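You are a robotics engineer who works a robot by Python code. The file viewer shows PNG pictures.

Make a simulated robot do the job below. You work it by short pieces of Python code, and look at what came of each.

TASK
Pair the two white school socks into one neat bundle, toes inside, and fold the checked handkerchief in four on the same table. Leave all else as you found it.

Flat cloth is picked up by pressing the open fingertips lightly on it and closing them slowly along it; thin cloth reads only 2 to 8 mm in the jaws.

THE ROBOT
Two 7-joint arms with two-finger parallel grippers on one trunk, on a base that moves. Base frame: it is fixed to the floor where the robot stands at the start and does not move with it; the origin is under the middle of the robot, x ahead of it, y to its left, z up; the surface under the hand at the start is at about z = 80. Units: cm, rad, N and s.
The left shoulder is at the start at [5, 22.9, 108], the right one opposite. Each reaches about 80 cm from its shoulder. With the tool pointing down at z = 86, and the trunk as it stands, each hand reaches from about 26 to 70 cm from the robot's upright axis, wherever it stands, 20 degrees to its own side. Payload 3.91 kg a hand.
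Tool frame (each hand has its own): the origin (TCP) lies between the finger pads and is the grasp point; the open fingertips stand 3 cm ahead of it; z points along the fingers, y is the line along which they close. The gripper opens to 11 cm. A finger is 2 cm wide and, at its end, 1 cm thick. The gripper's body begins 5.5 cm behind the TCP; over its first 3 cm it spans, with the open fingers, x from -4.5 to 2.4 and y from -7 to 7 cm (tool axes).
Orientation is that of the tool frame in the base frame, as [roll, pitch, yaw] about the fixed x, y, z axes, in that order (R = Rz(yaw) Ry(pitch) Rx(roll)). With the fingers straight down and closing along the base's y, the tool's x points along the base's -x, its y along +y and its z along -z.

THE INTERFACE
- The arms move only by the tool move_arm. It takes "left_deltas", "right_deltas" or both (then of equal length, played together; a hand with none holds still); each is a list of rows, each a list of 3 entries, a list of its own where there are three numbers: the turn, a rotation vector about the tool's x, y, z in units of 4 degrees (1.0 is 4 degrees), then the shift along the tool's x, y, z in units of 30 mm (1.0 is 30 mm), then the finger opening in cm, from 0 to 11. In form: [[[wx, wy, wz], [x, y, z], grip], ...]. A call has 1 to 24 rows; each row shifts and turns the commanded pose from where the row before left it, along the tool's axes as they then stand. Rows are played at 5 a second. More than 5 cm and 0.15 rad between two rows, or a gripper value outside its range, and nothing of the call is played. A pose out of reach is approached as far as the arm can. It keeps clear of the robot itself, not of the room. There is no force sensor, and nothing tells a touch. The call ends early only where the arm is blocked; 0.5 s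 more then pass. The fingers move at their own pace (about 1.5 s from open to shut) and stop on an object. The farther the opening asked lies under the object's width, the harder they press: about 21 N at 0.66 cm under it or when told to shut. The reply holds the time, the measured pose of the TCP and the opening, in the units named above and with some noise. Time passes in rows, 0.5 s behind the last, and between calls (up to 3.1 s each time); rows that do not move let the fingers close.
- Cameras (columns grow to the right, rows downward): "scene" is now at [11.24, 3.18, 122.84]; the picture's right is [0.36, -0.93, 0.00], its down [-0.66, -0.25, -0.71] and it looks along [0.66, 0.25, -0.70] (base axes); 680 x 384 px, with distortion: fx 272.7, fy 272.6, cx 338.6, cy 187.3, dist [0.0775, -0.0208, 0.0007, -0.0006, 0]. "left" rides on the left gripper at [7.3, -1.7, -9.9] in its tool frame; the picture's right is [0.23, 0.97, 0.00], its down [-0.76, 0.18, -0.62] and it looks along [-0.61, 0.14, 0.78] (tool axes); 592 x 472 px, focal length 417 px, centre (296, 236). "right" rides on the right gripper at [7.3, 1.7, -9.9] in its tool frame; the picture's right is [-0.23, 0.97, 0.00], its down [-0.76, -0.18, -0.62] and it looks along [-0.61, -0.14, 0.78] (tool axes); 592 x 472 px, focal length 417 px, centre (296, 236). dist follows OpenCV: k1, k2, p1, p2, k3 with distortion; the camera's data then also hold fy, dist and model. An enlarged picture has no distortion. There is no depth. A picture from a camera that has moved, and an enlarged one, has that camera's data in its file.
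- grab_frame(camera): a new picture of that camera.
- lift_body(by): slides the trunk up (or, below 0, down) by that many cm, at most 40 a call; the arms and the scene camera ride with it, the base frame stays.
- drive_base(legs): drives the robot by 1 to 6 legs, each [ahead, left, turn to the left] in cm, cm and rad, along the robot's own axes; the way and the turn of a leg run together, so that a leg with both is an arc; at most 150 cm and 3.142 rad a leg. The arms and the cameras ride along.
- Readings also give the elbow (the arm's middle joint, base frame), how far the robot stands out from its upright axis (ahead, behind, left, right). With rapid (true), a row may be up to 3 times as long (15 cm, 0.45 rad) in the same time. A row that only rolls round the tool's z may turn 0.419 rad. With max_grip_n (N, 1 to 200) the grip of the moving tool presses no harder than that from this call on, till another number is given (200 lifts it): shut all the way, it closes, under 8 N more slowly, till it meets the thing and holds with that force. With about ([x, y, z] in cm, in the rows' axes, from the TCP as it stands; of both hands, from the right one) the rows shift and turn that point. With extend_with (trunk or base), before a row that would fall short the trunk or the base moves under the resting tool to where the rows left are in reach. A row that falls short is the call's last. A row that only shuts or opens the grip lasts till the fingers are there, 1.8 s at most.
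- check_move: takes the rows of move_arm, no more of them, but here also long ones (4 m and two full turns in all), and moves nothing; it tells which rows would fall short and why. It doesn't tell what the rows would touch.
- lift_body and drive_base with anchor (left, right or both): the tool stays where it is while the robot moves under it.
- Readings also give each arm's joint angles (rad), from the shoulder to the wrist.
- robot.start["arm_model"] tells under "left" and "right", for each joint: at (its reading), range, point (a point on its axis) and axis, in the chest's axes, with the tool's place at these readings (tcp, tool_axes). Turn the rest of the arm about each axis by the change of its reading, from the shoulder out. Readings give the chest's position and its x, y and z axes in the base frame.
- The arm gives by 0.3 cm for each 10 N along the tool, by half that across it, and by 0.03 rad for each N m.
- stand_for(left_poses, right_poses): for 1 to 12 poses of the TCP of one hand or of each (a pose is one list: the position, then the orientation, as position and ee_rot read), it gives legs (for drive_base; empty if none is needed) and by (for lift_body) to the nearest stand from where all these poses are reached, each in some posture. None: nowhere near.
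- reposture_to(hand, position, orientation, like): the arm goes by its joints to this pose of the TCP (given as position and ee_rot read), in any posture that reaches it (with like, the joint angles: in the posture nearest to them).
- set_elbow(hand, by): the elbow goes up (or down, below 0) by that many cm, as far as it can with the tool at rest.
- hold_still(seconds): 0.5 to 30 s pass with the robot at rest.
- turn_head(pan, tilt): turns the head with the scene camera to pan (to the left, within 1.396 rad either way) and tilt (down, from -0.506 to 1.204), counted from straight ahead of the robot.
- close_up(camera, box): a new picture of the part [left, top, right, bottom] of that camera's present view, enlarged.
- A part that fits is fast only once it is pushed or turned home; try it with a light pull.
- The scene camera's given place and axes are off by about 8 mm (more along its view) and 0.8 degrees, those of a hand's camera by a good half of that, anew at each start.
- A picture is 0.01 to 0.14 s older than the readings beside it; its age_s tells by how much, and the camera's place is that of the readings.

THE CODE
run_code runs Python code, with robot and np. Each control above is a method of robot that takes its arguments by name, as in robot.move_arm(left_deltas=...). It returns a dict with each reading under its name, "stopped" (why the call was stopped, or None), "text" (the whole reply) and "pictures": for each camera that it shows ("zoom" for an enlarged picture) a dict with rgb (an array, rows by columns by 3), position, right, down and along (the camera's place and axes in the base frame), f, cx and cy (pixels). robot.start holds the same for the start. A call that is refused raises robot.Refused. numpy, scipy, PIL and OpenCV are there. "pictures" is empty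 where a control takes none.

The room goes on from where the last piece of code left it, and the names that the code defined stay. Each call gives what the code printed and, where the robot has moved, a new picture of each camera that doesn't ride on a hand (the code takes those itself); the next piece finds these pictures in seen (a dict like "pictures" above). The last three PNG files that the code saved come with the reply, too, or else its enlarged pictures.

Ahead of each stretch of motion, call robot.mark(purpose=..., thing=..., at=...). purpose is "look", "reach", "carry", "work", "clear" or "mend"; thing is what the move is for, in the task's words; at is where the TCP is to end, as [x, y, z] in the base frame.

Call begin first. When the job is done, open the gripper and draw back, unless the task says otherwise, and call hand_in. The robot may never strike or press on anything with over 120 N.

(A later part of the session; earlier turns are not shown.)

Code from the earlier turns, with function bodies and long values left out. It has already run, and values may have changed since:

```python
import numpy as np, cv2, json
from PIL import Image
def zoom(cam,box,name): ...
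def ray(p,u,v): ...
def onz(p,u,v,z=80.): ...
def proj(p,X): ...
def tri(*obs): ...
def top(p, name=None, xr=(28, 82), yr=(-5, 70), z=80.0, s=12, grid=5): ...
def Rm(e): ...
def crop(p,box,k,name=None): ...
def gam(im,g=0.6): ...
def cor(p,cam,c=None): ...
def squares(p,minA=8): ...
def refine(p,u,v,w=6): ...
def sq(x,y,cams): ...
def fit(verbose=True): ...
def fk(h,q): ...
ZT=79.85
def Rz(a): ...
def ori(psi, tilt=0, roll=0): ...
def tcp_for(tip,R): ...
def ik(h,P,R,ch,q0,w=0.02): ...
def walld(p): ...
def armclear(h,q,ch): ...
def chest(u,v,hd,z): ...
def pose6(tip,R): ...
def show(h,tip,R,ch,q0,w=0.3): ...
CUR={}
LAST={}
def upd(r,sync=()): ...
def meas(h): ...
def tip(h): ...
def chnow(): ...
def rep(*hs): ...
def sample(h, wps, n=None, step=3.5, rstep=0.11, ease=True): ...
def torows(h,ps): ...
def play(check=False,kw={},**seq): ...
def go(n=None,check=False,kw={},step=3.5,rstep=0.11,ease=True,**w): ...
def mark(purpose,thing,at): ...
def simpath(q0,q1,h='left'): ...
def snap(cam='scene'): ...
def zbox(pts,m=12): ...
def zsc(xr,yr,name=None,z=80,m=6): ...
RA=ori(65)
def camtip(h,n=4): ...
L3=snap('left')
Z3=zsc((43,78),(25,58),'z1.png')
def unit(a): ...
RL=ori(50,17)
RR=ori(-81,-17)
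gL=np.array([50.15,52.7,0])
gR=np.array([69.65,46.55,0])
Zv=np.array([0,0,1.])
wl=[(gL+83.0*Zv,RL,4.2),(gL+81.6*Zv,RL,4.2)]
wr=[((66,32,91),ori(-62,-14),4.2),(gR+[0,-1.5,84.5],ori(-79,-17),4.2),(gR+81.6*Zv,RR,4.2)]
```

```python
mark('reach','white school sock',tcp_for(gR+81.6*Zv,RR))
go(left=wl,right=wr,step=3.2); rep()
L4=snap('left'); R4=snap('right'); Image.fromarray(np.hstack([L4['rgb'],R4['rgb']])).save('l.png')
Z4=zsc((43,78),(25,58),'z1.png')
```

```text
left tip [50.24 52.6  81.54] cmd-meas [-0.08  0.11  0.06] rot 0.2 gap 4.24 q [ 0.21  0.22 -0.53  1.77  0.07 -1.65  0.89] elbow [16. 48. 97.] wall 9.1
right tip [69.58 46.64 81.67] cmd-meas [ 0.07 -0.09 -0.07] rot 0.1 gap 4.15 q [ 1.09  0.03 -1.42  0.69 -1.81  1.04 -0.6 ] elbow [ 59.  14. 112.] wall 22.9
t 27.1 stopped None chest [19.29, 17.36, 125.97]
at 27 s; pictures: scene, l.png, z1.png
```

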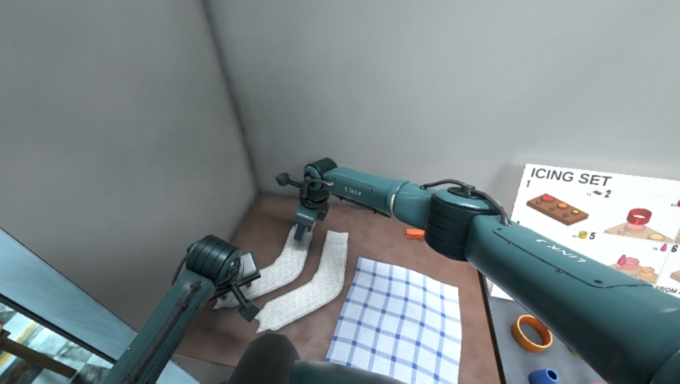

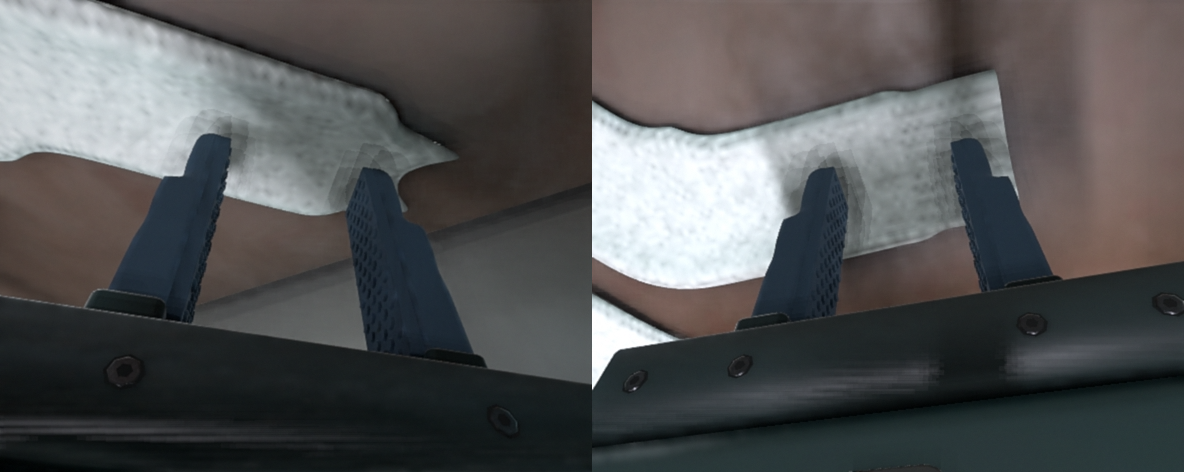

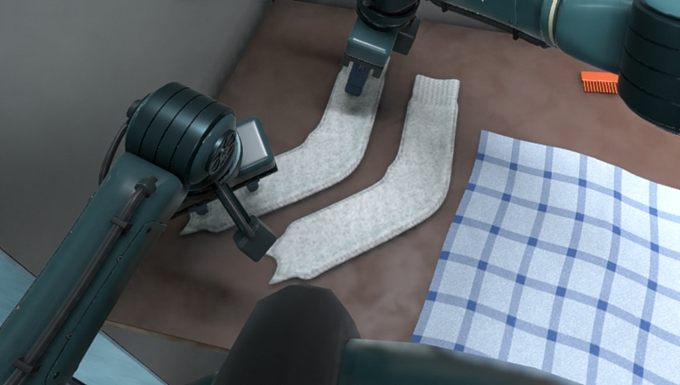

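```python
def pinch_seq(h,g0,fix,n=8,gend=0.7,dz=0.0):
    # fix=+1: the +y finger stays, -1: the -y finger stays, 0: both move
    P,R,_=CUR[h]; out=[]
    for i in range(1,n+1):
        g=g0*(1-i/n); out.append((P+fix*R[:,1]*(g0-max(g,gend))/2+np.array([0,0,dz*i/n]),R,g))
    return out+[out[-1]]*2
mark('reach','white school sock',tcp_for(gR+80.4*Zv,RR))
go(left=[(gL+80.42*Zv,RL,4.2)],right=[(gR+80.42*Zv,RR,4.2)],n=4); rep()
play(left=pinch_seq('left',4.2,-1),right=pinch_seq('right',4.2,-1)); rep()
L4=snap('left'); R4=snap('right'); Image.fromarray(np.hstack([L4['rgb'],R4['rgb']])).save('l.png')
Z4=zsc((43,78),(25,58),'z1.png')
```

```text
left tip [50.21 52.71 80.45] cmd-meas [-0.04 -0.   -0.02] rot 0.3 gap 4.24 q [ 0.2   0.22 -0.53  1.74  0.06 -1.62  0.89] elbow [16. 49. 96.] wall 9.2
right tip [69.55 46.46 80.58] cmd-meas [ 0.11  0.09 -0.16] rot 0.1 gap 4.15 q [ 1.07  0.01 -1.42  0.65 -1.8   1.01 -0.63] elbow [ 58.  15. 112.] wall 23.0
t 28.8 stopped None chest [19.27, 17.35, 125.97]
left tip [51.45 51.57 80.48] cmd-meas [ 0.04  0.   -0.06] rot 0.1 gap 0.34 q [ 0.23  0.18 -0.55  1.7   0.04 -1.62  0.9 ] elbow [18. 48. 97.] wall 9.9
right tip [67.96 46.12 80.41] cmd-meas [-0.02  0.17  0.01] rot 0.4 gap 0.35 q [ 1.06  0.07 -1.45  0.79 -1.85  1.01 -0.52] elbow [ 59.  13. 111.] wall 23.1
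t 31.5 stopped None chest [19.25, 17.34, 125.97]
at 32 s; pictures: scene, l.png, z1.png
```

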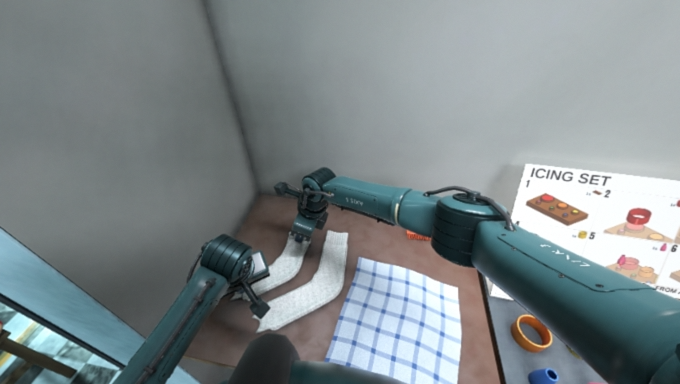

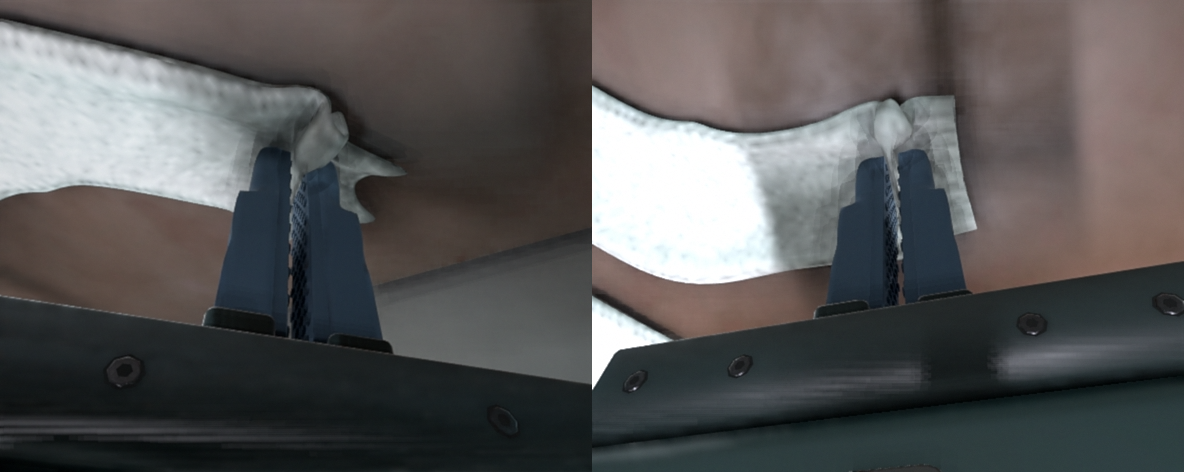

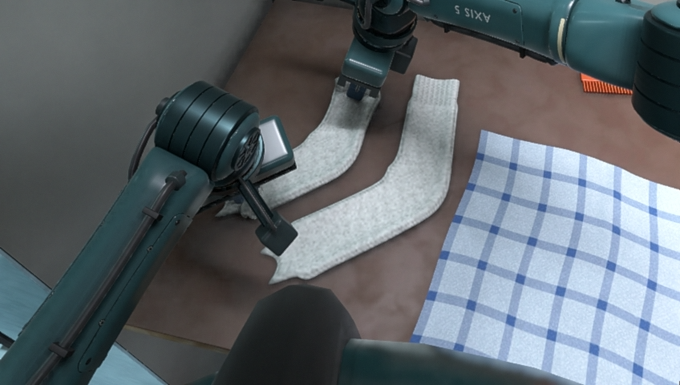

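```python
Bp=np.array([(73.7,50.2),(74.5,44.6),(47.3,57.5),(44.8,55.2),(59.4,41.4)]); Ap=np.array([(73.1,40.0),(74.1,34.5),(46.2,46.2),(44.0,43.8),(58.9,30.7)])
cb,ca=Bp.mean(0),Ap.mean(0); H=(Bp-cb).T@(Ap-ca); ang=np.degrees(np.arctan2(H[0,1]-H[1,0],H[0,0]+H[1,1])); print(ang,ca-cb)
def ctip(h): return CUR[h][0]+3*CUR[h][1][:,2]
G0={h:(ctip(h).copy(),CUR[h][1].copy()) for h in CUR}
def Tf(h,f,z,off=(0,0)):
    p,R=G0[h]; q=Rz(ang*f)@(p-np.r_[cb,0])+np.r_[cb+f*(ca-cb)+np.array(off),0]; q[2]=z
    return (q,Rz(ang*f)@R,0.0)
mark('carry','white school sock',tcp_for(Tf('right',1,81)[0],RR))
go(n=13,**{h:[Tf(h,0.03,83.5),Tf(h,.35,85.8),Tf(h,.8,85.6),Tf(h,1.0,84.3,(-.1,-.3))] for h in ('left','right')}); rep()
L4=snap('left'); R4=snap('right'); Image.fromarray(np.hstack([L4['rgb'],R4['rgb']])).save('l.png')
Z4=zsc((43,78),(25,52),'z1.png')
```

```text
2.378831255088552 [ -0.68 -10.74]
left tip [50.51 40.2  84.27] cmd-meas [ 0.14 -0.02  0.03] rot 0.2 gap 0.34 q [ 0.18  0.01 -0.73  1.84 -0.15 -1.83  1.08] elbow [19. 42. 96.] wall 18.0
right tip [67.15 35.53 84.15] cmd-meas [0.12 0.02 0.15] rot 0.4 gap 0.35 q [ 1.06  0.5  -1.47  1.41 -1.88  1.09 -0.36] elbow [ 63.   1. 112.] wall 33.4
t 34.6 stopped None chest [19.29, 17.37, 125.97]
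at 35 s; pictures: scene, l.png, z1.png
```

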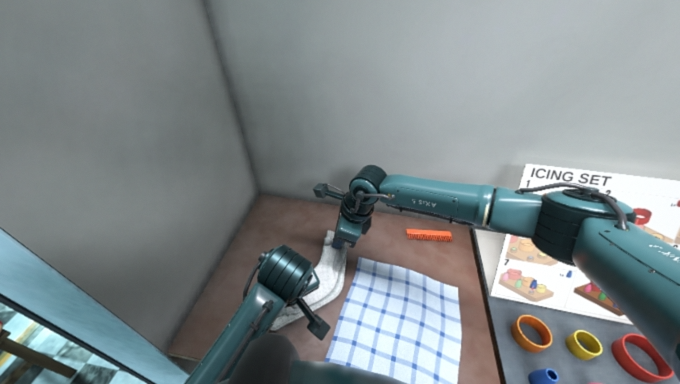

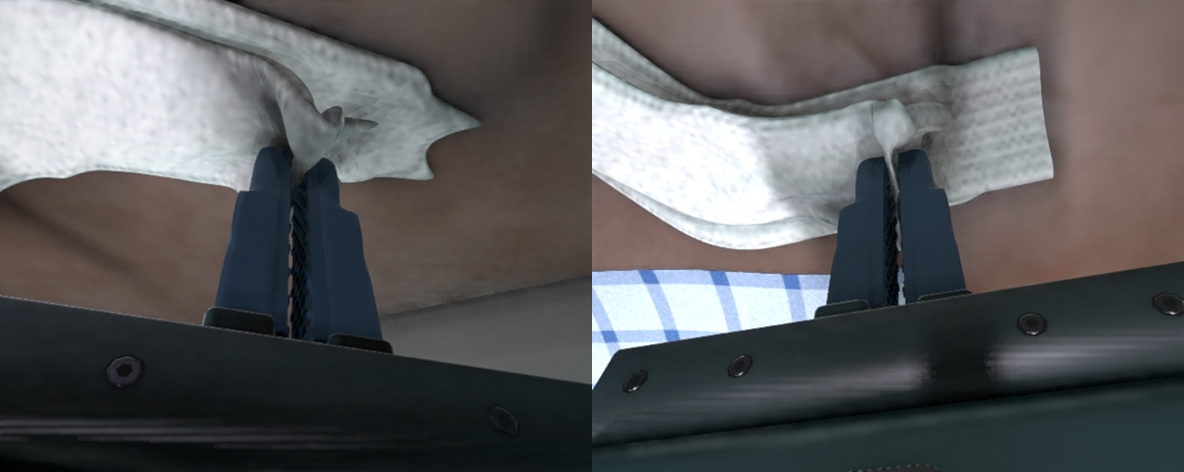

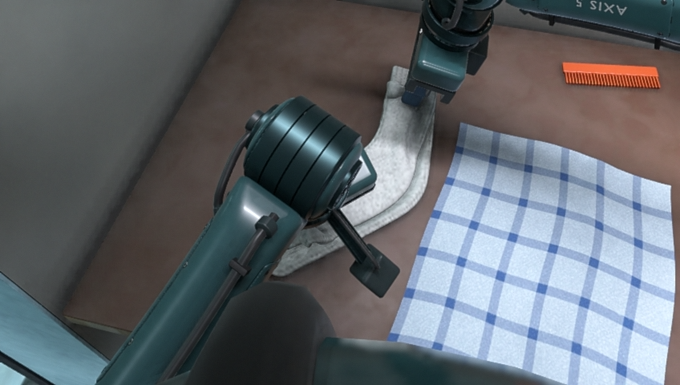

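```python
a=crop(L4,(220,40,480,220),3); b=crop(R4,(230,40,490,220),3)
Image.fromarray(np.vstack([a,b])).save('l.png')
Z5=zsc((52,76),(29,42),'z1.png',m=3)
```

```text
at 35 s; pictures: l.png, z1.png
```

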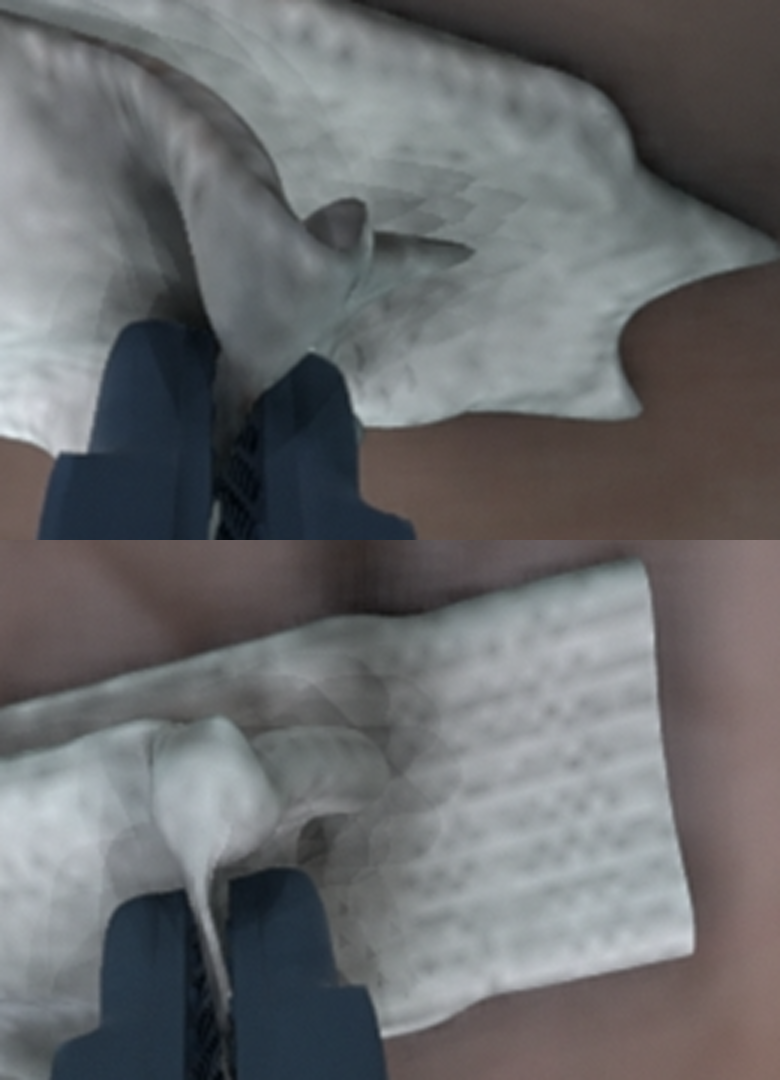

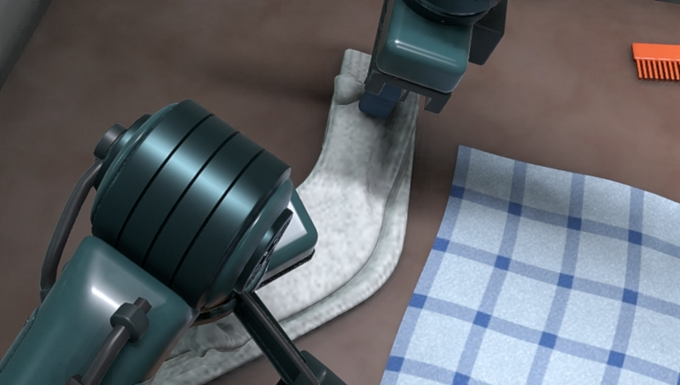

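```python
go(n=9,**{h:[Tf(h,1,83.3,(-.4,-1.2)),Tf(h,1,82.2,(-.25,-.7)),Tf(h,1.0,81.1,(0,0))] for h in ('left','right')}); rep()
def both(name='l.png'):
    global Lp,Rp
    Lp=snap('left'); Rp=snap('right'); Image.fromarray(np.hstack([Lp['rgb'],Rp['rgb']])).save(name)
both()
Z5=zsc((46,76),(29,46),'z1.png',m=3)
```

```text
left tip [50.62 40.48 80.99] cmd-meas [ 0.13 -0.    0.11] rot 0.2 gap 0.34 q [ 0.16  0.04 -0.74  1.76 -0.13 -1.73  1.11] elbow [18. 43. 96.] wall 17.7
right tip [67.29 35.81 81.09] cmd-meas [0.1  0.05 0.01] rot 0.3 gap 0.35 q [ 1.02  0.46 -1.48  1.32 -1.9   1.02 -0.4 ] elbow [ 62.   1. 111.] wall 33.1
t 37.0 stopped None chest [19.29, 17.36, 125.95]
at 37 s; pictures: scene, l.png, z1.png
```

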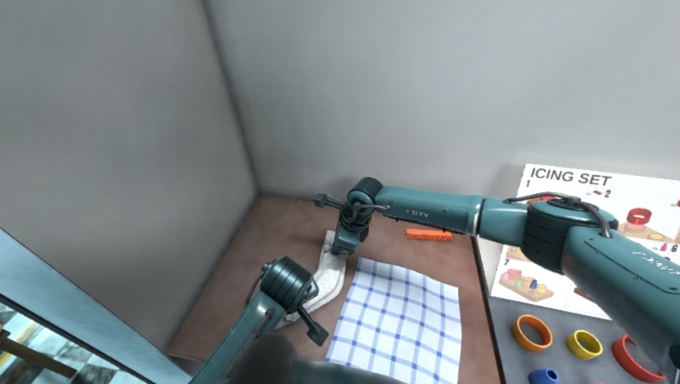

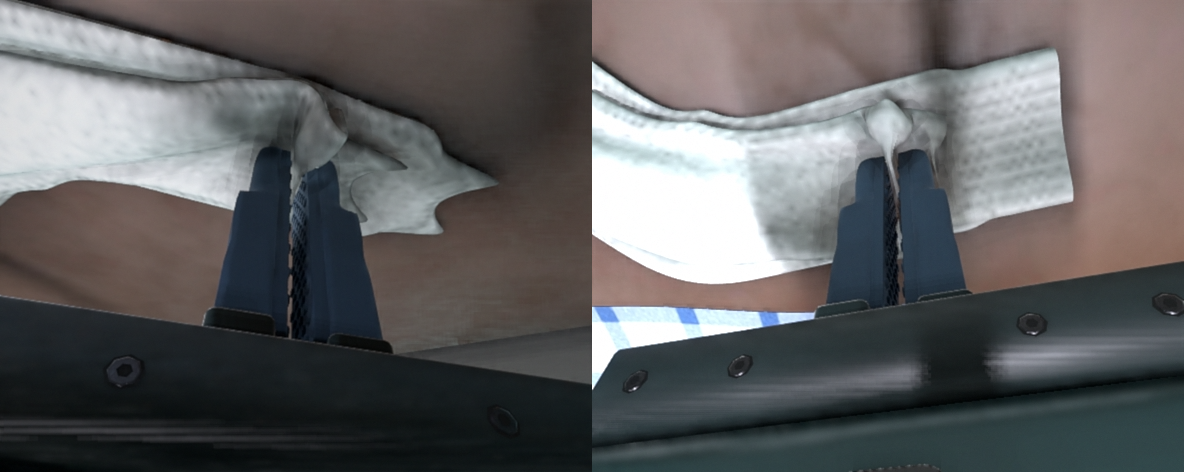

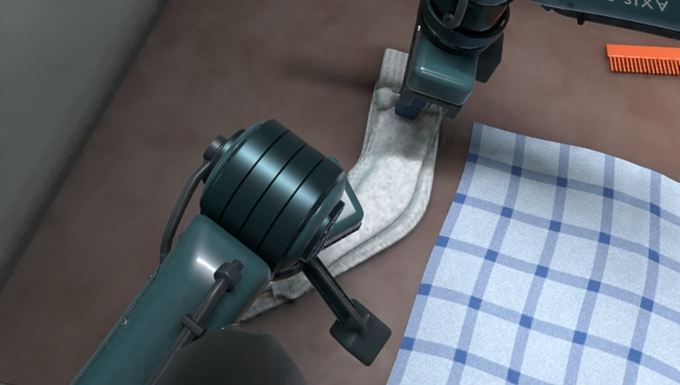

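```python
a=top(Z5,None,z=ZT+1,xr=(42,78),yr=(26,50),s=20); b=top(Lp,None,z=ZT+1,xr=(42,78),yr=(26,50),s=20); c=top(Rp,None,z=ZT+1,xr=(42,78),yr=(26,50),s=20)
Image.fromarray(np.hstack([a,b,c])).save('t0.png')
a=crop(Lp,(220,60,500,240),3); b=crop(Rp,(220,40,500,240),3)
Image.fromarray(np.vstack([a,b])).save('l.png')
```

```text
at 37 s; pictures: t0.png, l.png
```

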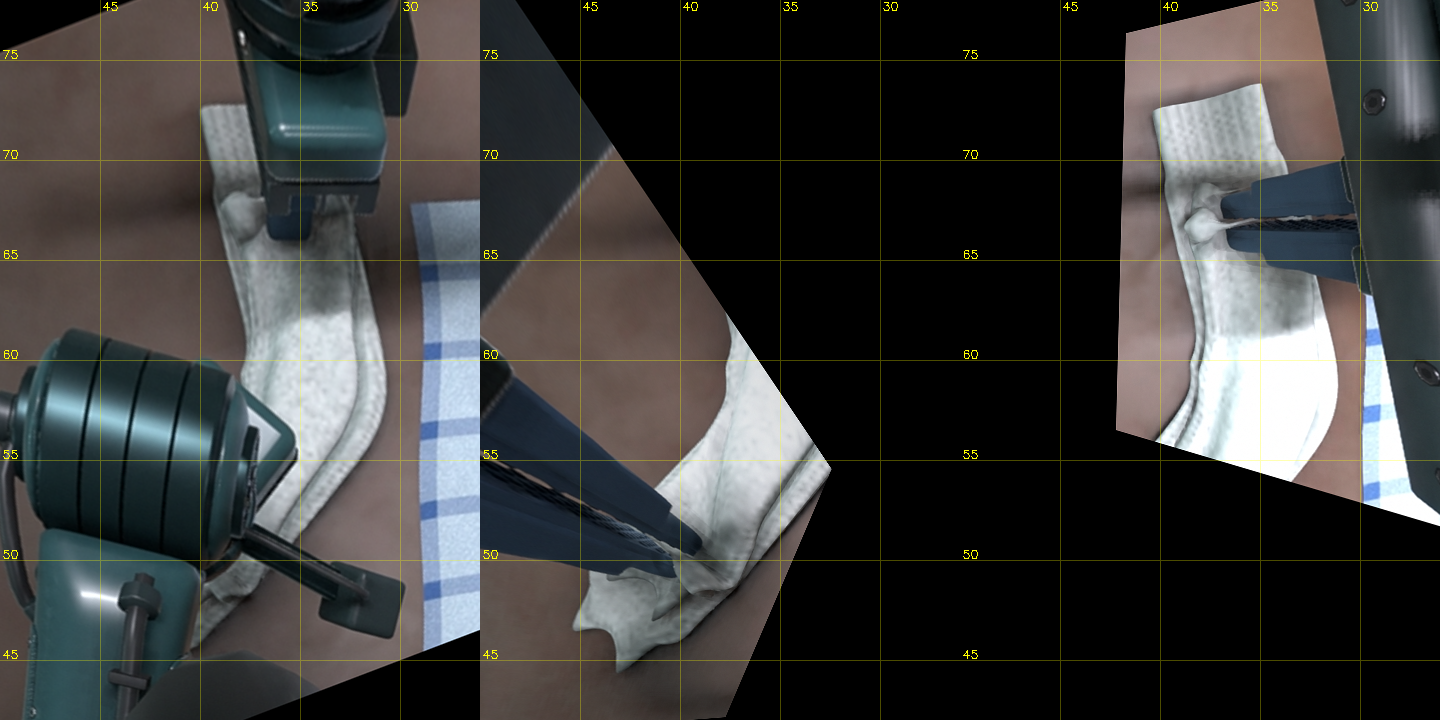

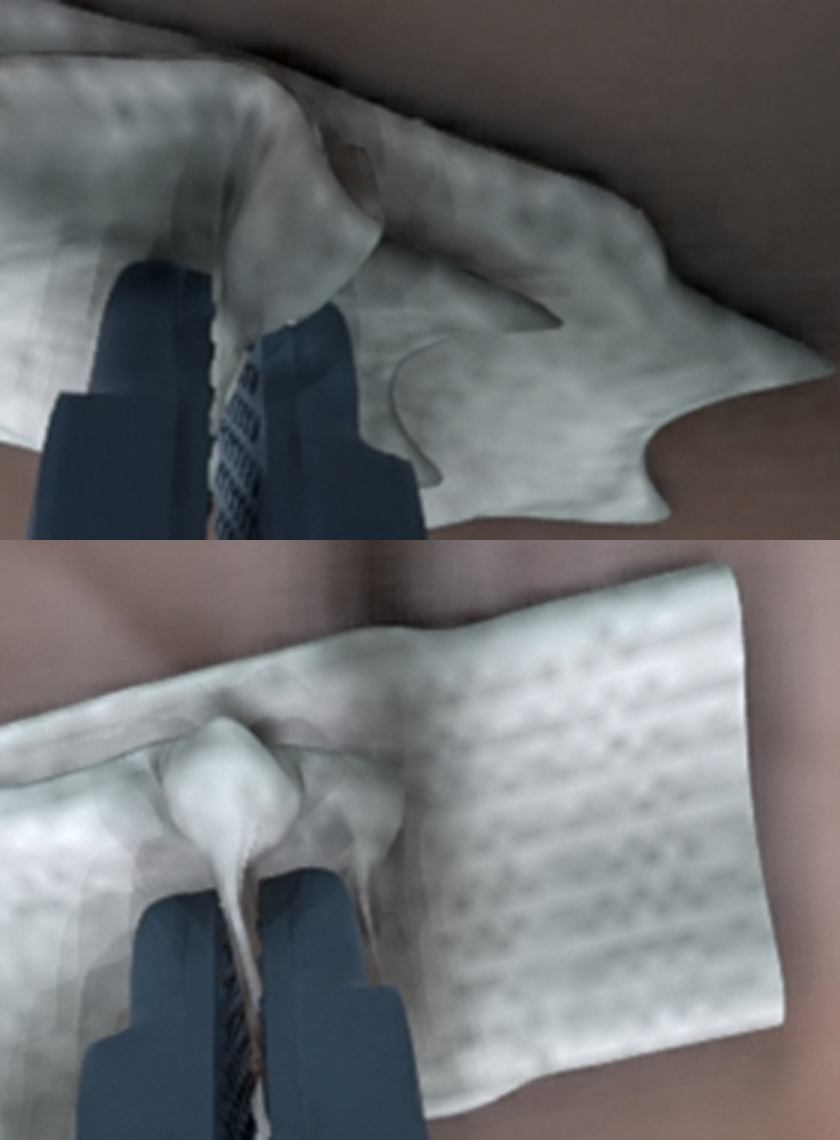

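```python
def open_seq(h,g1,fix,n=7,g0=0.35,dz=0.0):
    P,R,_=CUR[h]; out=[]
    for i in range(1,n+1):
        g=g0+(g1-g0)*i/n; out.append((P+fix*R[:,1]*(g0-g)/2+np.array([0,0,dz*i/n]),R,g))
    return out
mark('clear','white school sock',CUR['right'][0]+[1.9,.3,0])
play(left=open_seq('left',4.2,-1,dz=-.1),right=open_seq('right',4.2,-1,dz=-.1)); rep()
both()
```

```text
left tip [49.25 41.65 81.1 ] cmd-meas [-0.03  0.02 -0.1 ] rot 0.3 gap 4.19 q [ 0.13  0.08 -0.73  1.81 -0.13 -1.73  1.1 ] elbow [17. 44. 95.] wall 17.2
right tip [69.25 36.13 81.12] cmd-meas [ 0.02  0.13 -0.12] rot 0.2 gap 4.21 q [ 1.03  0.44 -1.46  1.23 -1.86  1.02 -0.48] elbow [ 62.   2. 111.] wall 33.2
t 38.9 stopped None chest [19.29, 17.37, 125.95]
at 39 s; pictures: scene, l.png
```

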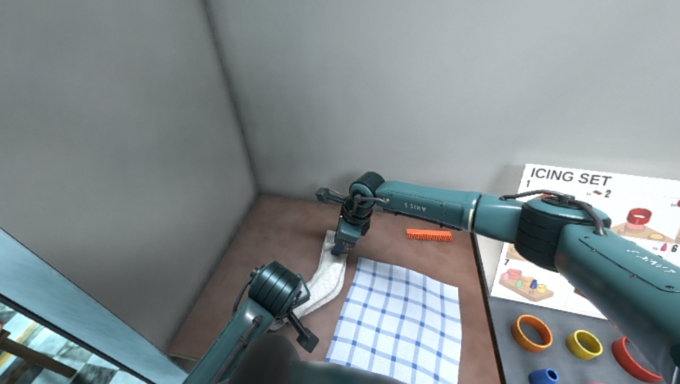

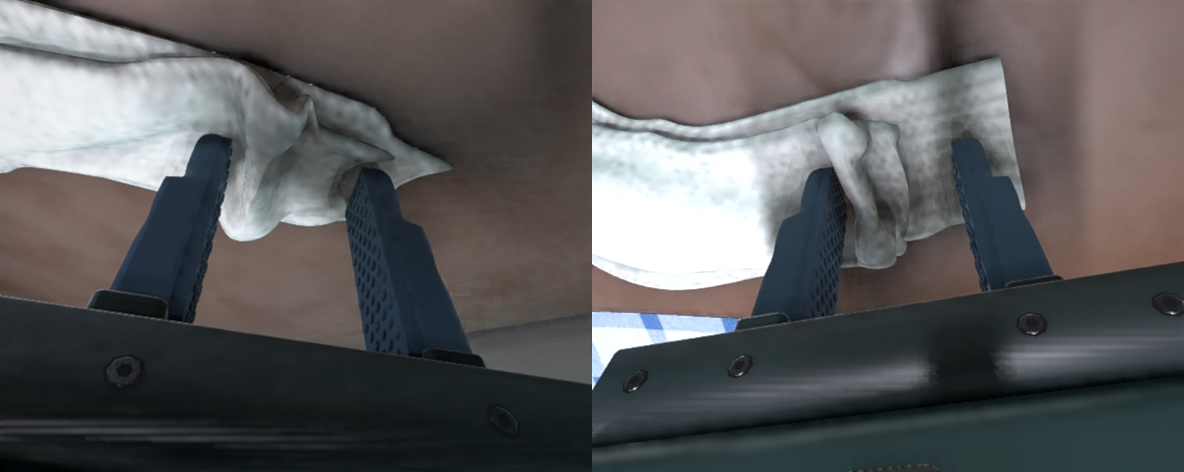

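```python
a=robot.close_up(camera='left',box=[190,40,470,263])['pictures']['zoom']; b=robot.close_up(camera='right',box=[190,60,440,280])['pictures']['zoom']
Image.fromarray(np.hstack([a['rgb'],b['rgb']])).save('l.png')
a=top(Lp,None,z=ZT+1,xr=(42,56),yr=(34,48),s=45,grid=1); b=top(Rp,None,z=ZT+1,xr=(62,76),yr=(29,43),s=45,grid=1)
Image.fromarray(np.hstack([a,b])).save('t0.png')
Z5=zsc((62,76),(31,42),'z1.png',m=3)
```

```text
at 39 s; pictures: l.png, t0.png, z1.png
```

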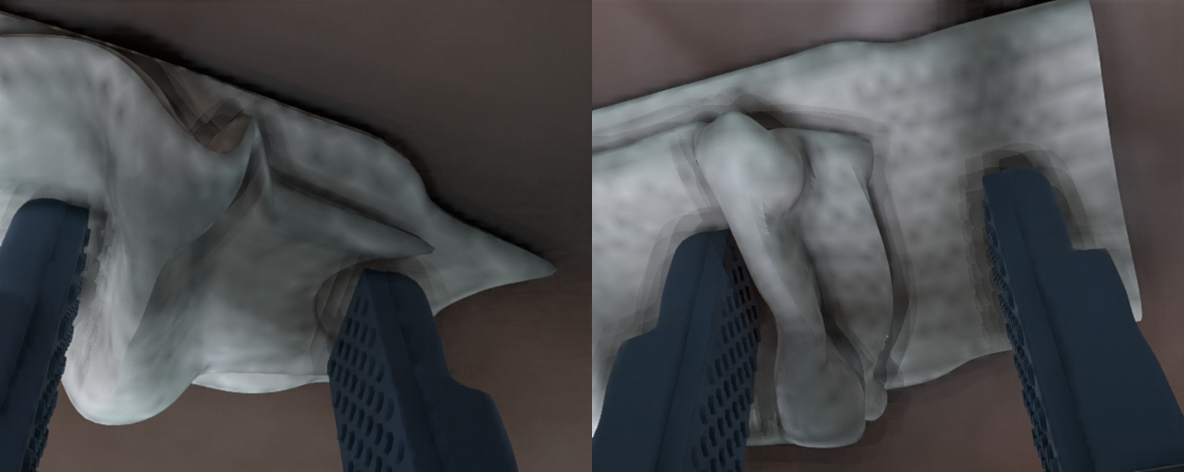

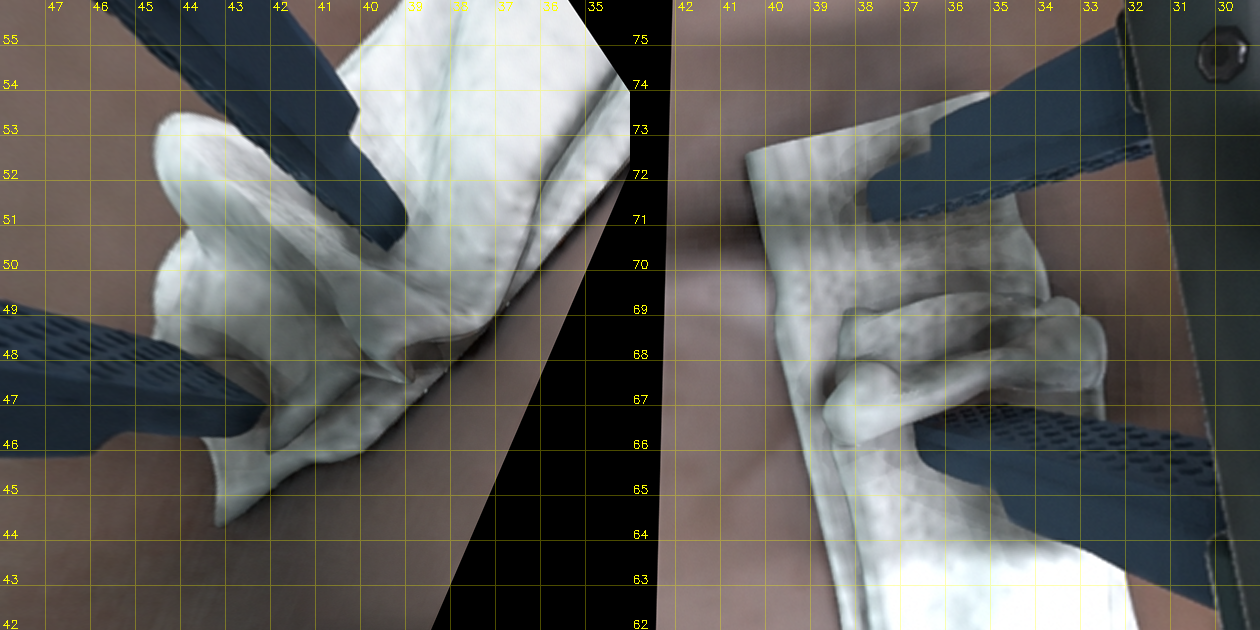

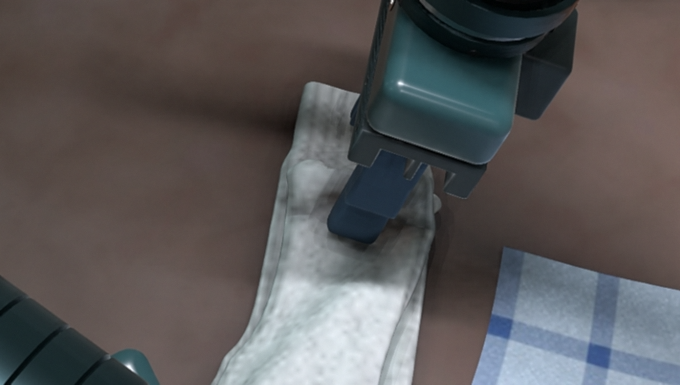

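```python
def inner_pose(h,base,g,z,fix=-1):
    # base: (tip, R, gap) at which the fixed finger stands right; gives the waypoint for gap g and tip height z
    p,R,g0=base; q=p+fix*R[:,1]*(g0-g)/2; q[2]=z; return (q,R,g)
def wp2ps(w): return (np.array(w[0])-3*w[1][:,2],w[1],w[2])
BS={h:(ctip(h).copy(),CUR[h][1].copy(),4.2) for h in CUR}
mark('mend','white school sock',CUR['right'][0])
seq={}
for h,g in (('left',1.6),('right',1.0)):
    seq[h]=[wp2ps(inner_pose(h,BS[h],gg,z)) for gg,z in [(4.2,81.8),(3.8,82.5),(2.8,82.7),(g+.6,82.7),(g,82.6),(g,82.1),(g,81.4),(g,80.9),(g,80.55)]]
play(**seq); rep(); both()
```

```text
left tip [50.22 40.8  80.83] cmd-meas [ 0.04  0.08 -0.27] rot 0.3 gap 1.55 q [ 0.15  0.04 -0.74  1.76 -0.14 -1.72  1.1 ] elbow [18. 43. 96.] wall 17.8
right tip [67.54 35.97 80.73] cmd-meas [ 0.16 -0.02 -0.17] rot 0.3 gap 1.02 q [ 1.01  0.45 -1.48  1.29 -1.89  1.01 -0.42] elbow [ 62.   2. 111.] wall 33.2
t 40.9 stopped None chest [19.25, 17.35, 125.96]
at 41 s; pictures: scene, l.png
```

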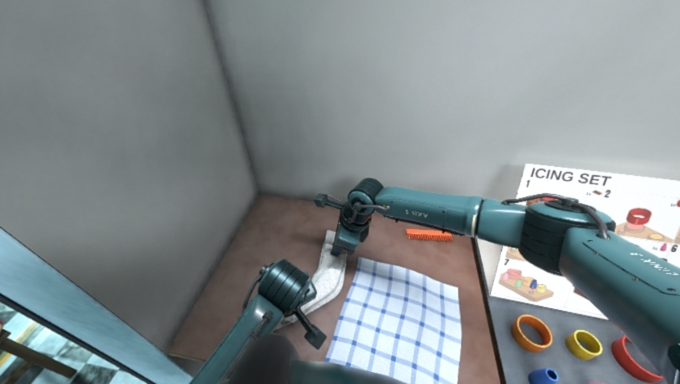

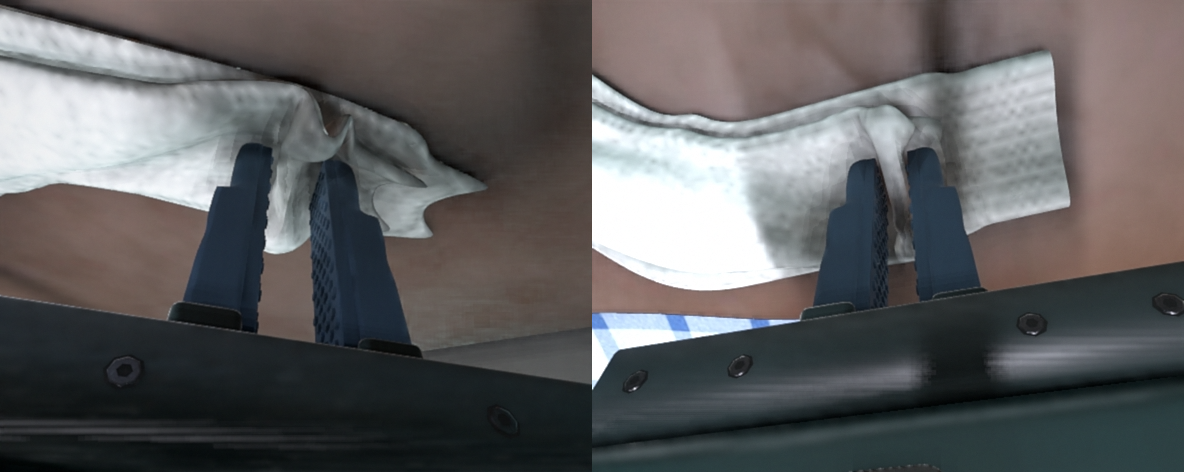

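```python
seq={}
for h,g,g1 in (('left',1.6,4.4),('right',1.0,4.6)):
    seq[h]=[wp2ps(inner_pose(h,BS[h],gg,80.55)) for gg in np.linspace(g,g1,8)[1:]]
play(**seq); rep(); both()
```

```text
left tip [49.24 41.68 80.72] cmd-meas [-0.08  0.04 -0.16] rot 0.4 gap 4.32 q [ 0.12  0.08 -0.72  1.81 -0.13 -1.71  1.09] elbow [16. 43. 95.] wall 17.4
right tip [69.24 36.14 80.62] cmd-meas [ 0.23  0.15 -0.07] rot 0.1 gap 4.52 q [ 1.02  0.42 -1.46  1.21 -1.86  1.02 -0.49] elbow [ 62.   3. 111.] wall 33.0
t 42.7 stopped None chest [19.25, 17.34, 125.95]
at 43 s; pictures: scene, l.png
```

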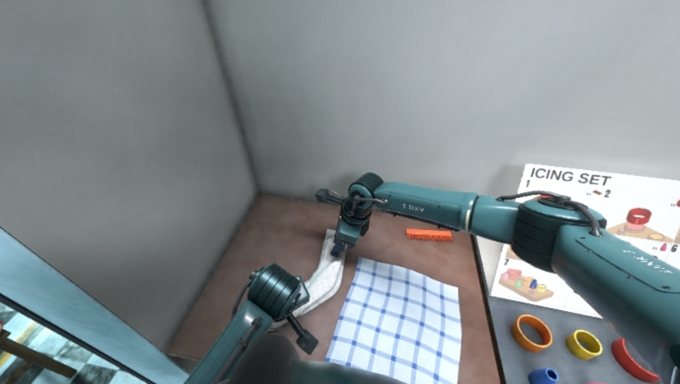

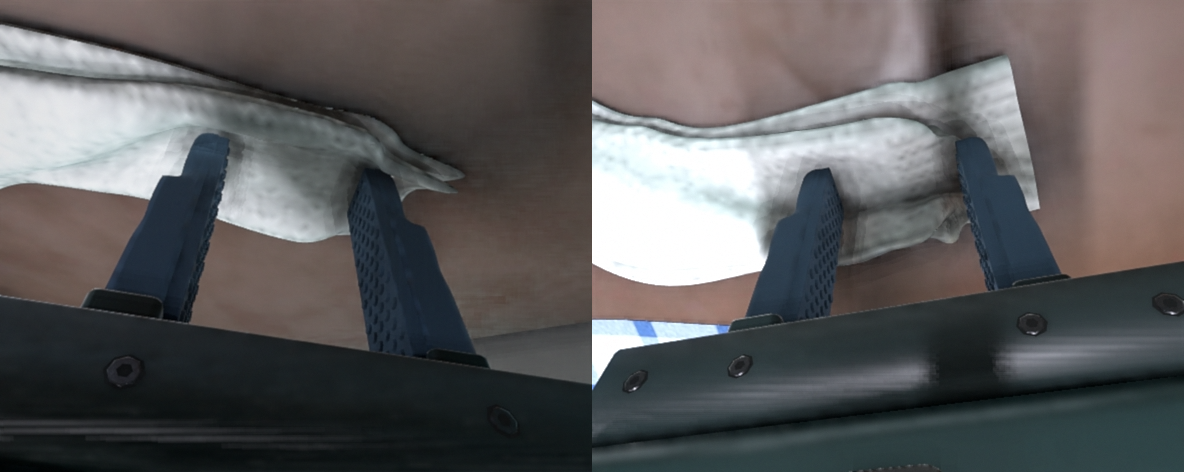

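```python
a=top(Lp,None,z=ZT+.6,xr=(42,56),yr=(34,48),s=45,grid=1); b=top(Rp,None,z=ZT+.8,xr=(62,76),yr=(29,43),s=45,grid=1)
Image.fromarray(np.hstack([a,b])).save('t0.png')
ch=chnow(); qn=LAST['left_joint angles']
for tl,rl in [(5,0),(5,-20),(5,-35),(5,-45),(12,-35),(12,-45)]:
    print(tl,rl,end=' '); show('left',(54,37.5,82) if rl else (47.6,42.8,80.4),ori(50,tl,rl),ch,qn)
```

```text
5 0 left [47.6 42.8 80.4] err 0.00 clear 14.5 [ 0.16  0.09 -0.59  1.78  0.09 -1.81  0.97] elbow [17. 44. 96.] uv 24 41 tcp in chest [ 36.9   8.1 -42.6]
5 -20 left [54.  37.5 82. ] err 0.25 clear 21.9 [ 0.39 -0.35 -0.58  1.2  -0.33 -1.96  0.96] elbow [ 29.  36. 100.] uv 34 30 tcp in chest [ 40.4  -0.6 -41.4]
5 -35 left [54.  37.5 82. ] err 0.00 clear 15.5 [ 0.88 -0.27 -1.37  0.79  0.66 -1.96  1.44] elbow [ 37.  42. 107.] uv 44 36 tcp in chest [ 40.6  -1.3 -41.5]
5 -45 left [54.  37.5 82. ] err 1.75 clear 17.1 [ 0.96 -0.35 -1.61  0.61  0.89 -1.96  1.45] elbow [ 39.  40. 110.] uv 45 33 tcp in chest [ 40.   -0.5 -41.3]
12 -35 left [54.  37.5 82. ] err 0.00 clear 15.1 [ 0.88 -0.25 -1.46  0.86  0.65 -1.96  1.56] elbow [ 37.  43. 107.] uv 44 36 tcp in chest [ 40.3  -1.4 -41.6]
12 -45 left [54.  37.5 82. ] err 1.56 clear 17.1 [ 0.96 -0.35 -1.66  0.66  0.86 -1.96  1.56] elbow [ 39.  40. 109.] uv 45 33 tcp in chest [ 39.9  -0.6 -41.5]
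at 43 s; pictures: t0.png
```

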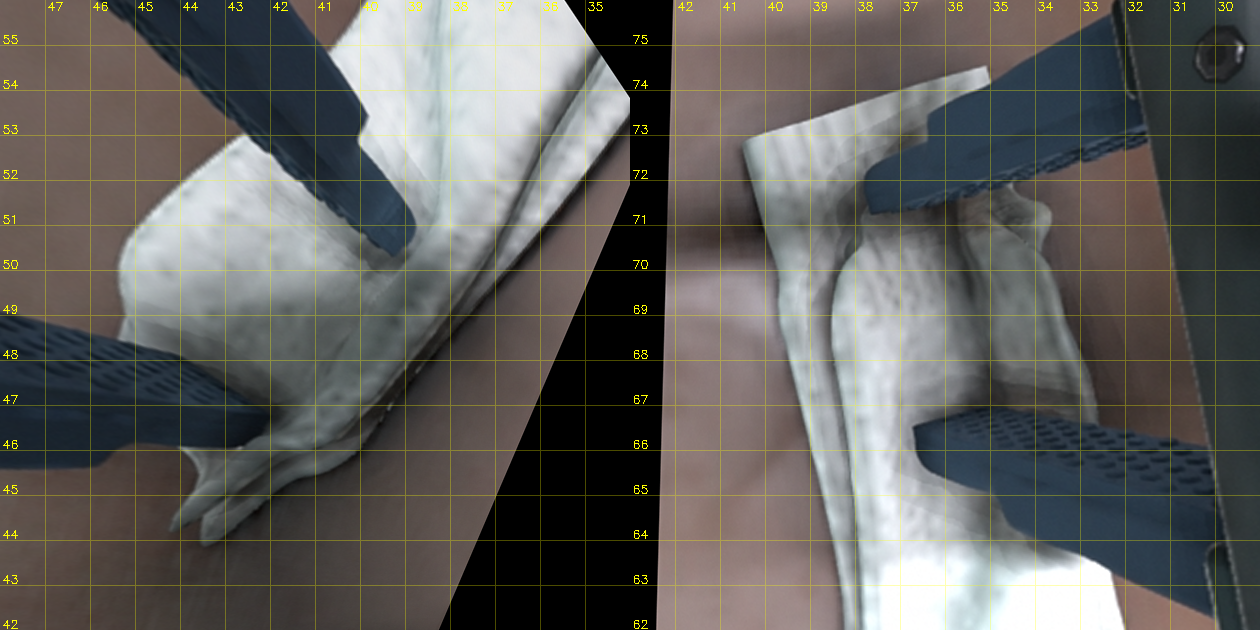

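```python
pL=ctip('left'); pR=ctip('right')
wl=[(pL+[-.3,-.3,3.5],CUR['left'][1],4.4),((41,42.5,87),ori(50,12),4.0),((30,45,84),ori(45,6),3.5),((22.5,46.5,81),ori(40,0),3.0)]
wr=[(pR+[0,-.6,3.5],CUR['right'][1],4.6),((65,30,88),ori(-92,-12),4.0),((59,26,90),ori(-105,-8),3.4)]
go(left=wl,right=wr,check=True)
mark('clear','white school socks',(22.5,46.5,84))
go(left=wl,right=wr); rep()
Z6=zsc((42,77),(27,50),'z1.png',m=3)
top(Z6,'t0.png',z=ZT+1,xr=(40,78),yr=(24,52),s=22); both()
```

```text
every row is in reach
left tip [22.49 46.41 81.17] cmd-meas [ 0.01  0.09 -0.17] rot 0.1 gap 3.06 q [-0.58  0.68 -0.3   2.39  0.34 -1.59  0.85] elbow [ -7.  50. 105.] wall 15.0
right tip [58.9  25.99 90.02] cmd-meas [ 0.09  0.03 -0.02] rot 0.4 gap 3.42 q [ 1.08  0.74 -1.49  2.03 -2.08  1.38  0.51] elbow [ 63.  -7. 115.] wall 38.0
t 46.0 stopped None chest [19.28, 17.27, 126.08]
at 46 s; pictures: scene, z1.png, t0.png, l.png
```

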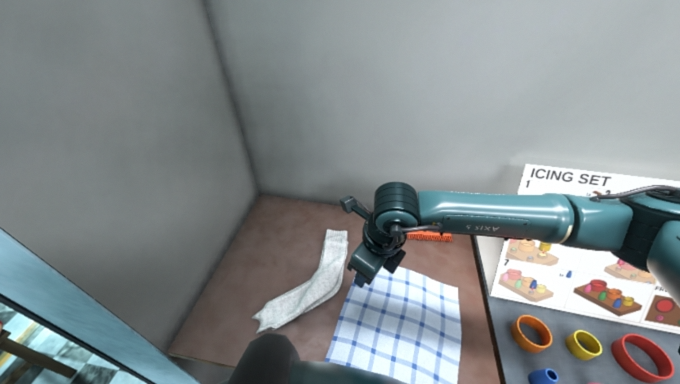

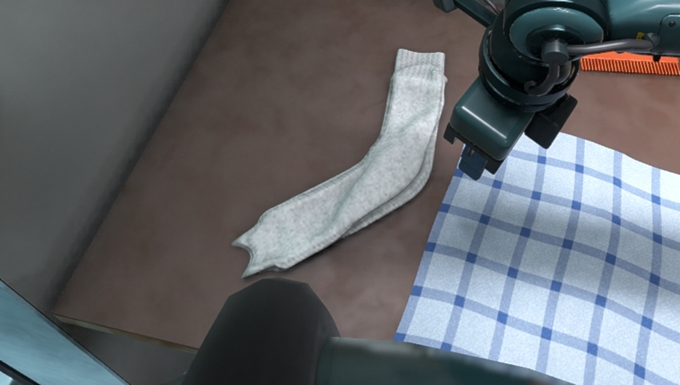

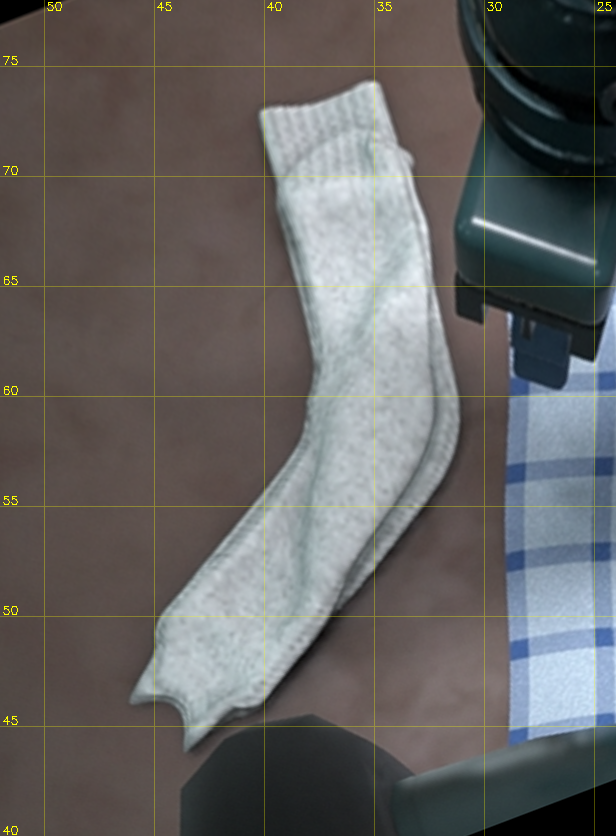

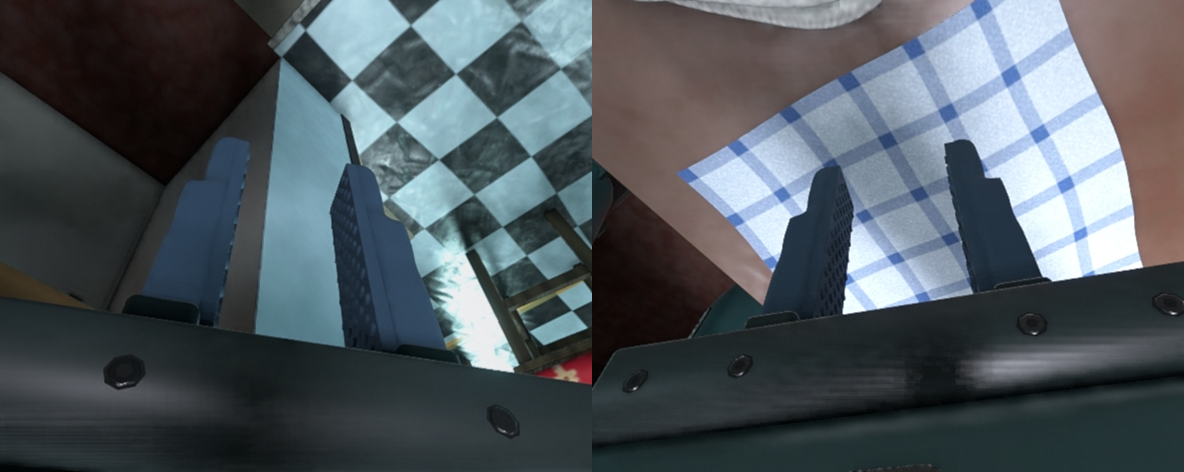

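```python
T0=np.array([45.0,44.85,0]); FD=unit(-38.7)
def fp(p,z): return T0+p*FD+z*Zv
PS=-128.7
Rt=ori(PS,0,-4)
w=[((52,37,87),ori(-120,-3,-2),3.8),(fp(2.9,83.5),Rt,3.8),(fp(2.65,81.8),Rt,3.8)]
mark('reach','white school socks',fp(2.7,83.2))
go(right=w,step=3); rep('right')
Rp=snap('right'); Image.fromarray(Rp['rgb']).save('l.png')
top(Rp,'t0.png',z=ZT+.8,xr=(42,56),yr=(34,48),s=45,grid=1);
```

```text
right tip [46.99 43.17 81.9 ] cmd-meas [ 0.09  0.01 -0.1 ] rot 0.3 gap 3.7 q [ 0.96 -0.07 -1.58  1.31 -2.22  1.52  1.04] elbow [ 55.  16. 108.] wall 15.0
t 48.4 stopped None chest [19.29, 17.27, 126.08]
at 48 s; pictures: scene, l.png, t0.png
```

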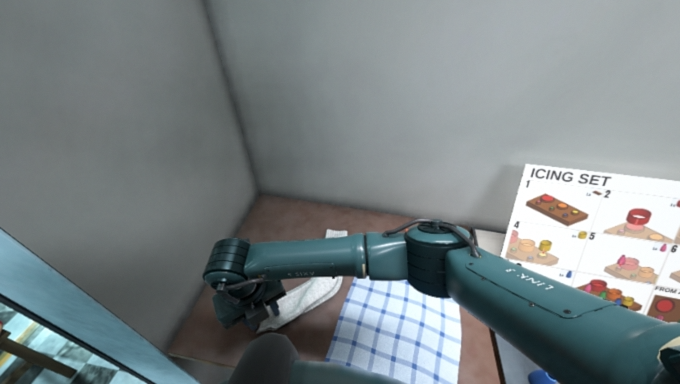

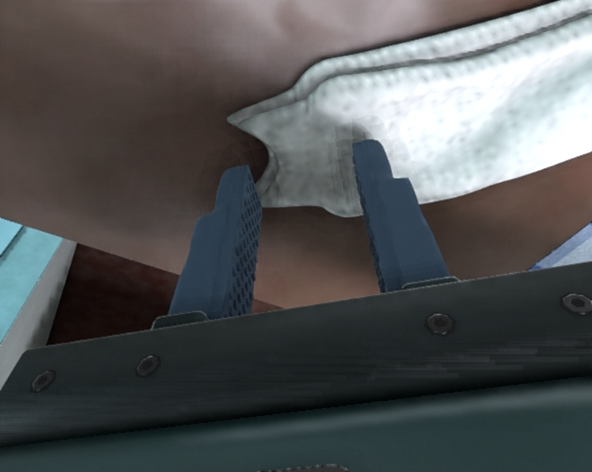

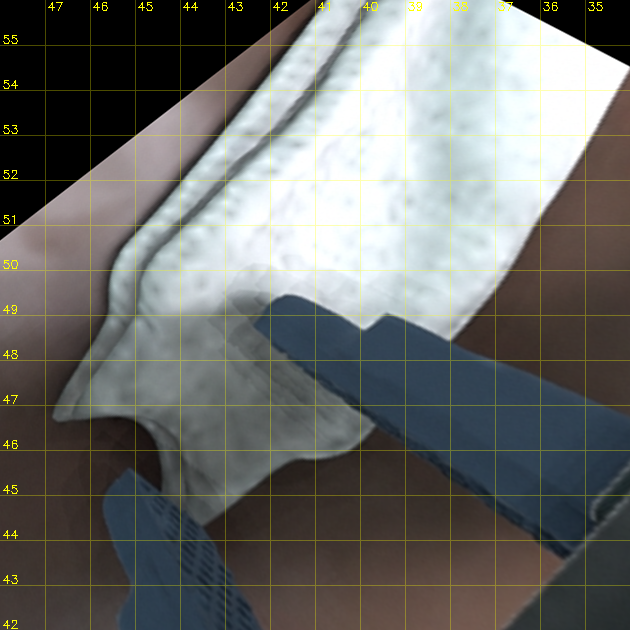

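```python
T0=T0+0.25*unit(51.3)
go(right=[(fp(2.45,80.1),Rt,4.2)],n=5); rep('right')
play(right=pinch_seq('right',4.2,+1,gend=0.7)); rep('right')
Rp=snap('right'); Image.fromarray(Rp['rgb']).save('l.png')
Z6=zsc((42,56),(36,50),'z1.png',m=3)
```

```text
right tip [47.   43.37 80.36] cmd-meas [ 0.09  0.13 -0.26] rot 0.3 gap 4.12 q [ 0.94 -0.09 -1.59  1.25 -2.23  1.48  1.02] elbow [ 54.  16. 108.] wall 14.7
t 49.8 stopped None chest [19.27, 17.24, 126.08]
right tip [48.14 42.48 80.36] cmd-meas [ 0.29 -0.05 -0.14] rot 0.3 gap 0.49 q [ 0.94 -0.04 -1.58  1.3  -2.22  1.48  1.01] elbow [ 55.  15. 108.] wall 16.1
t 52.2 stopped None chest [19.28, 17.26, 126.08]
at 53 s; pictures: scene, l.png, z1.png
```

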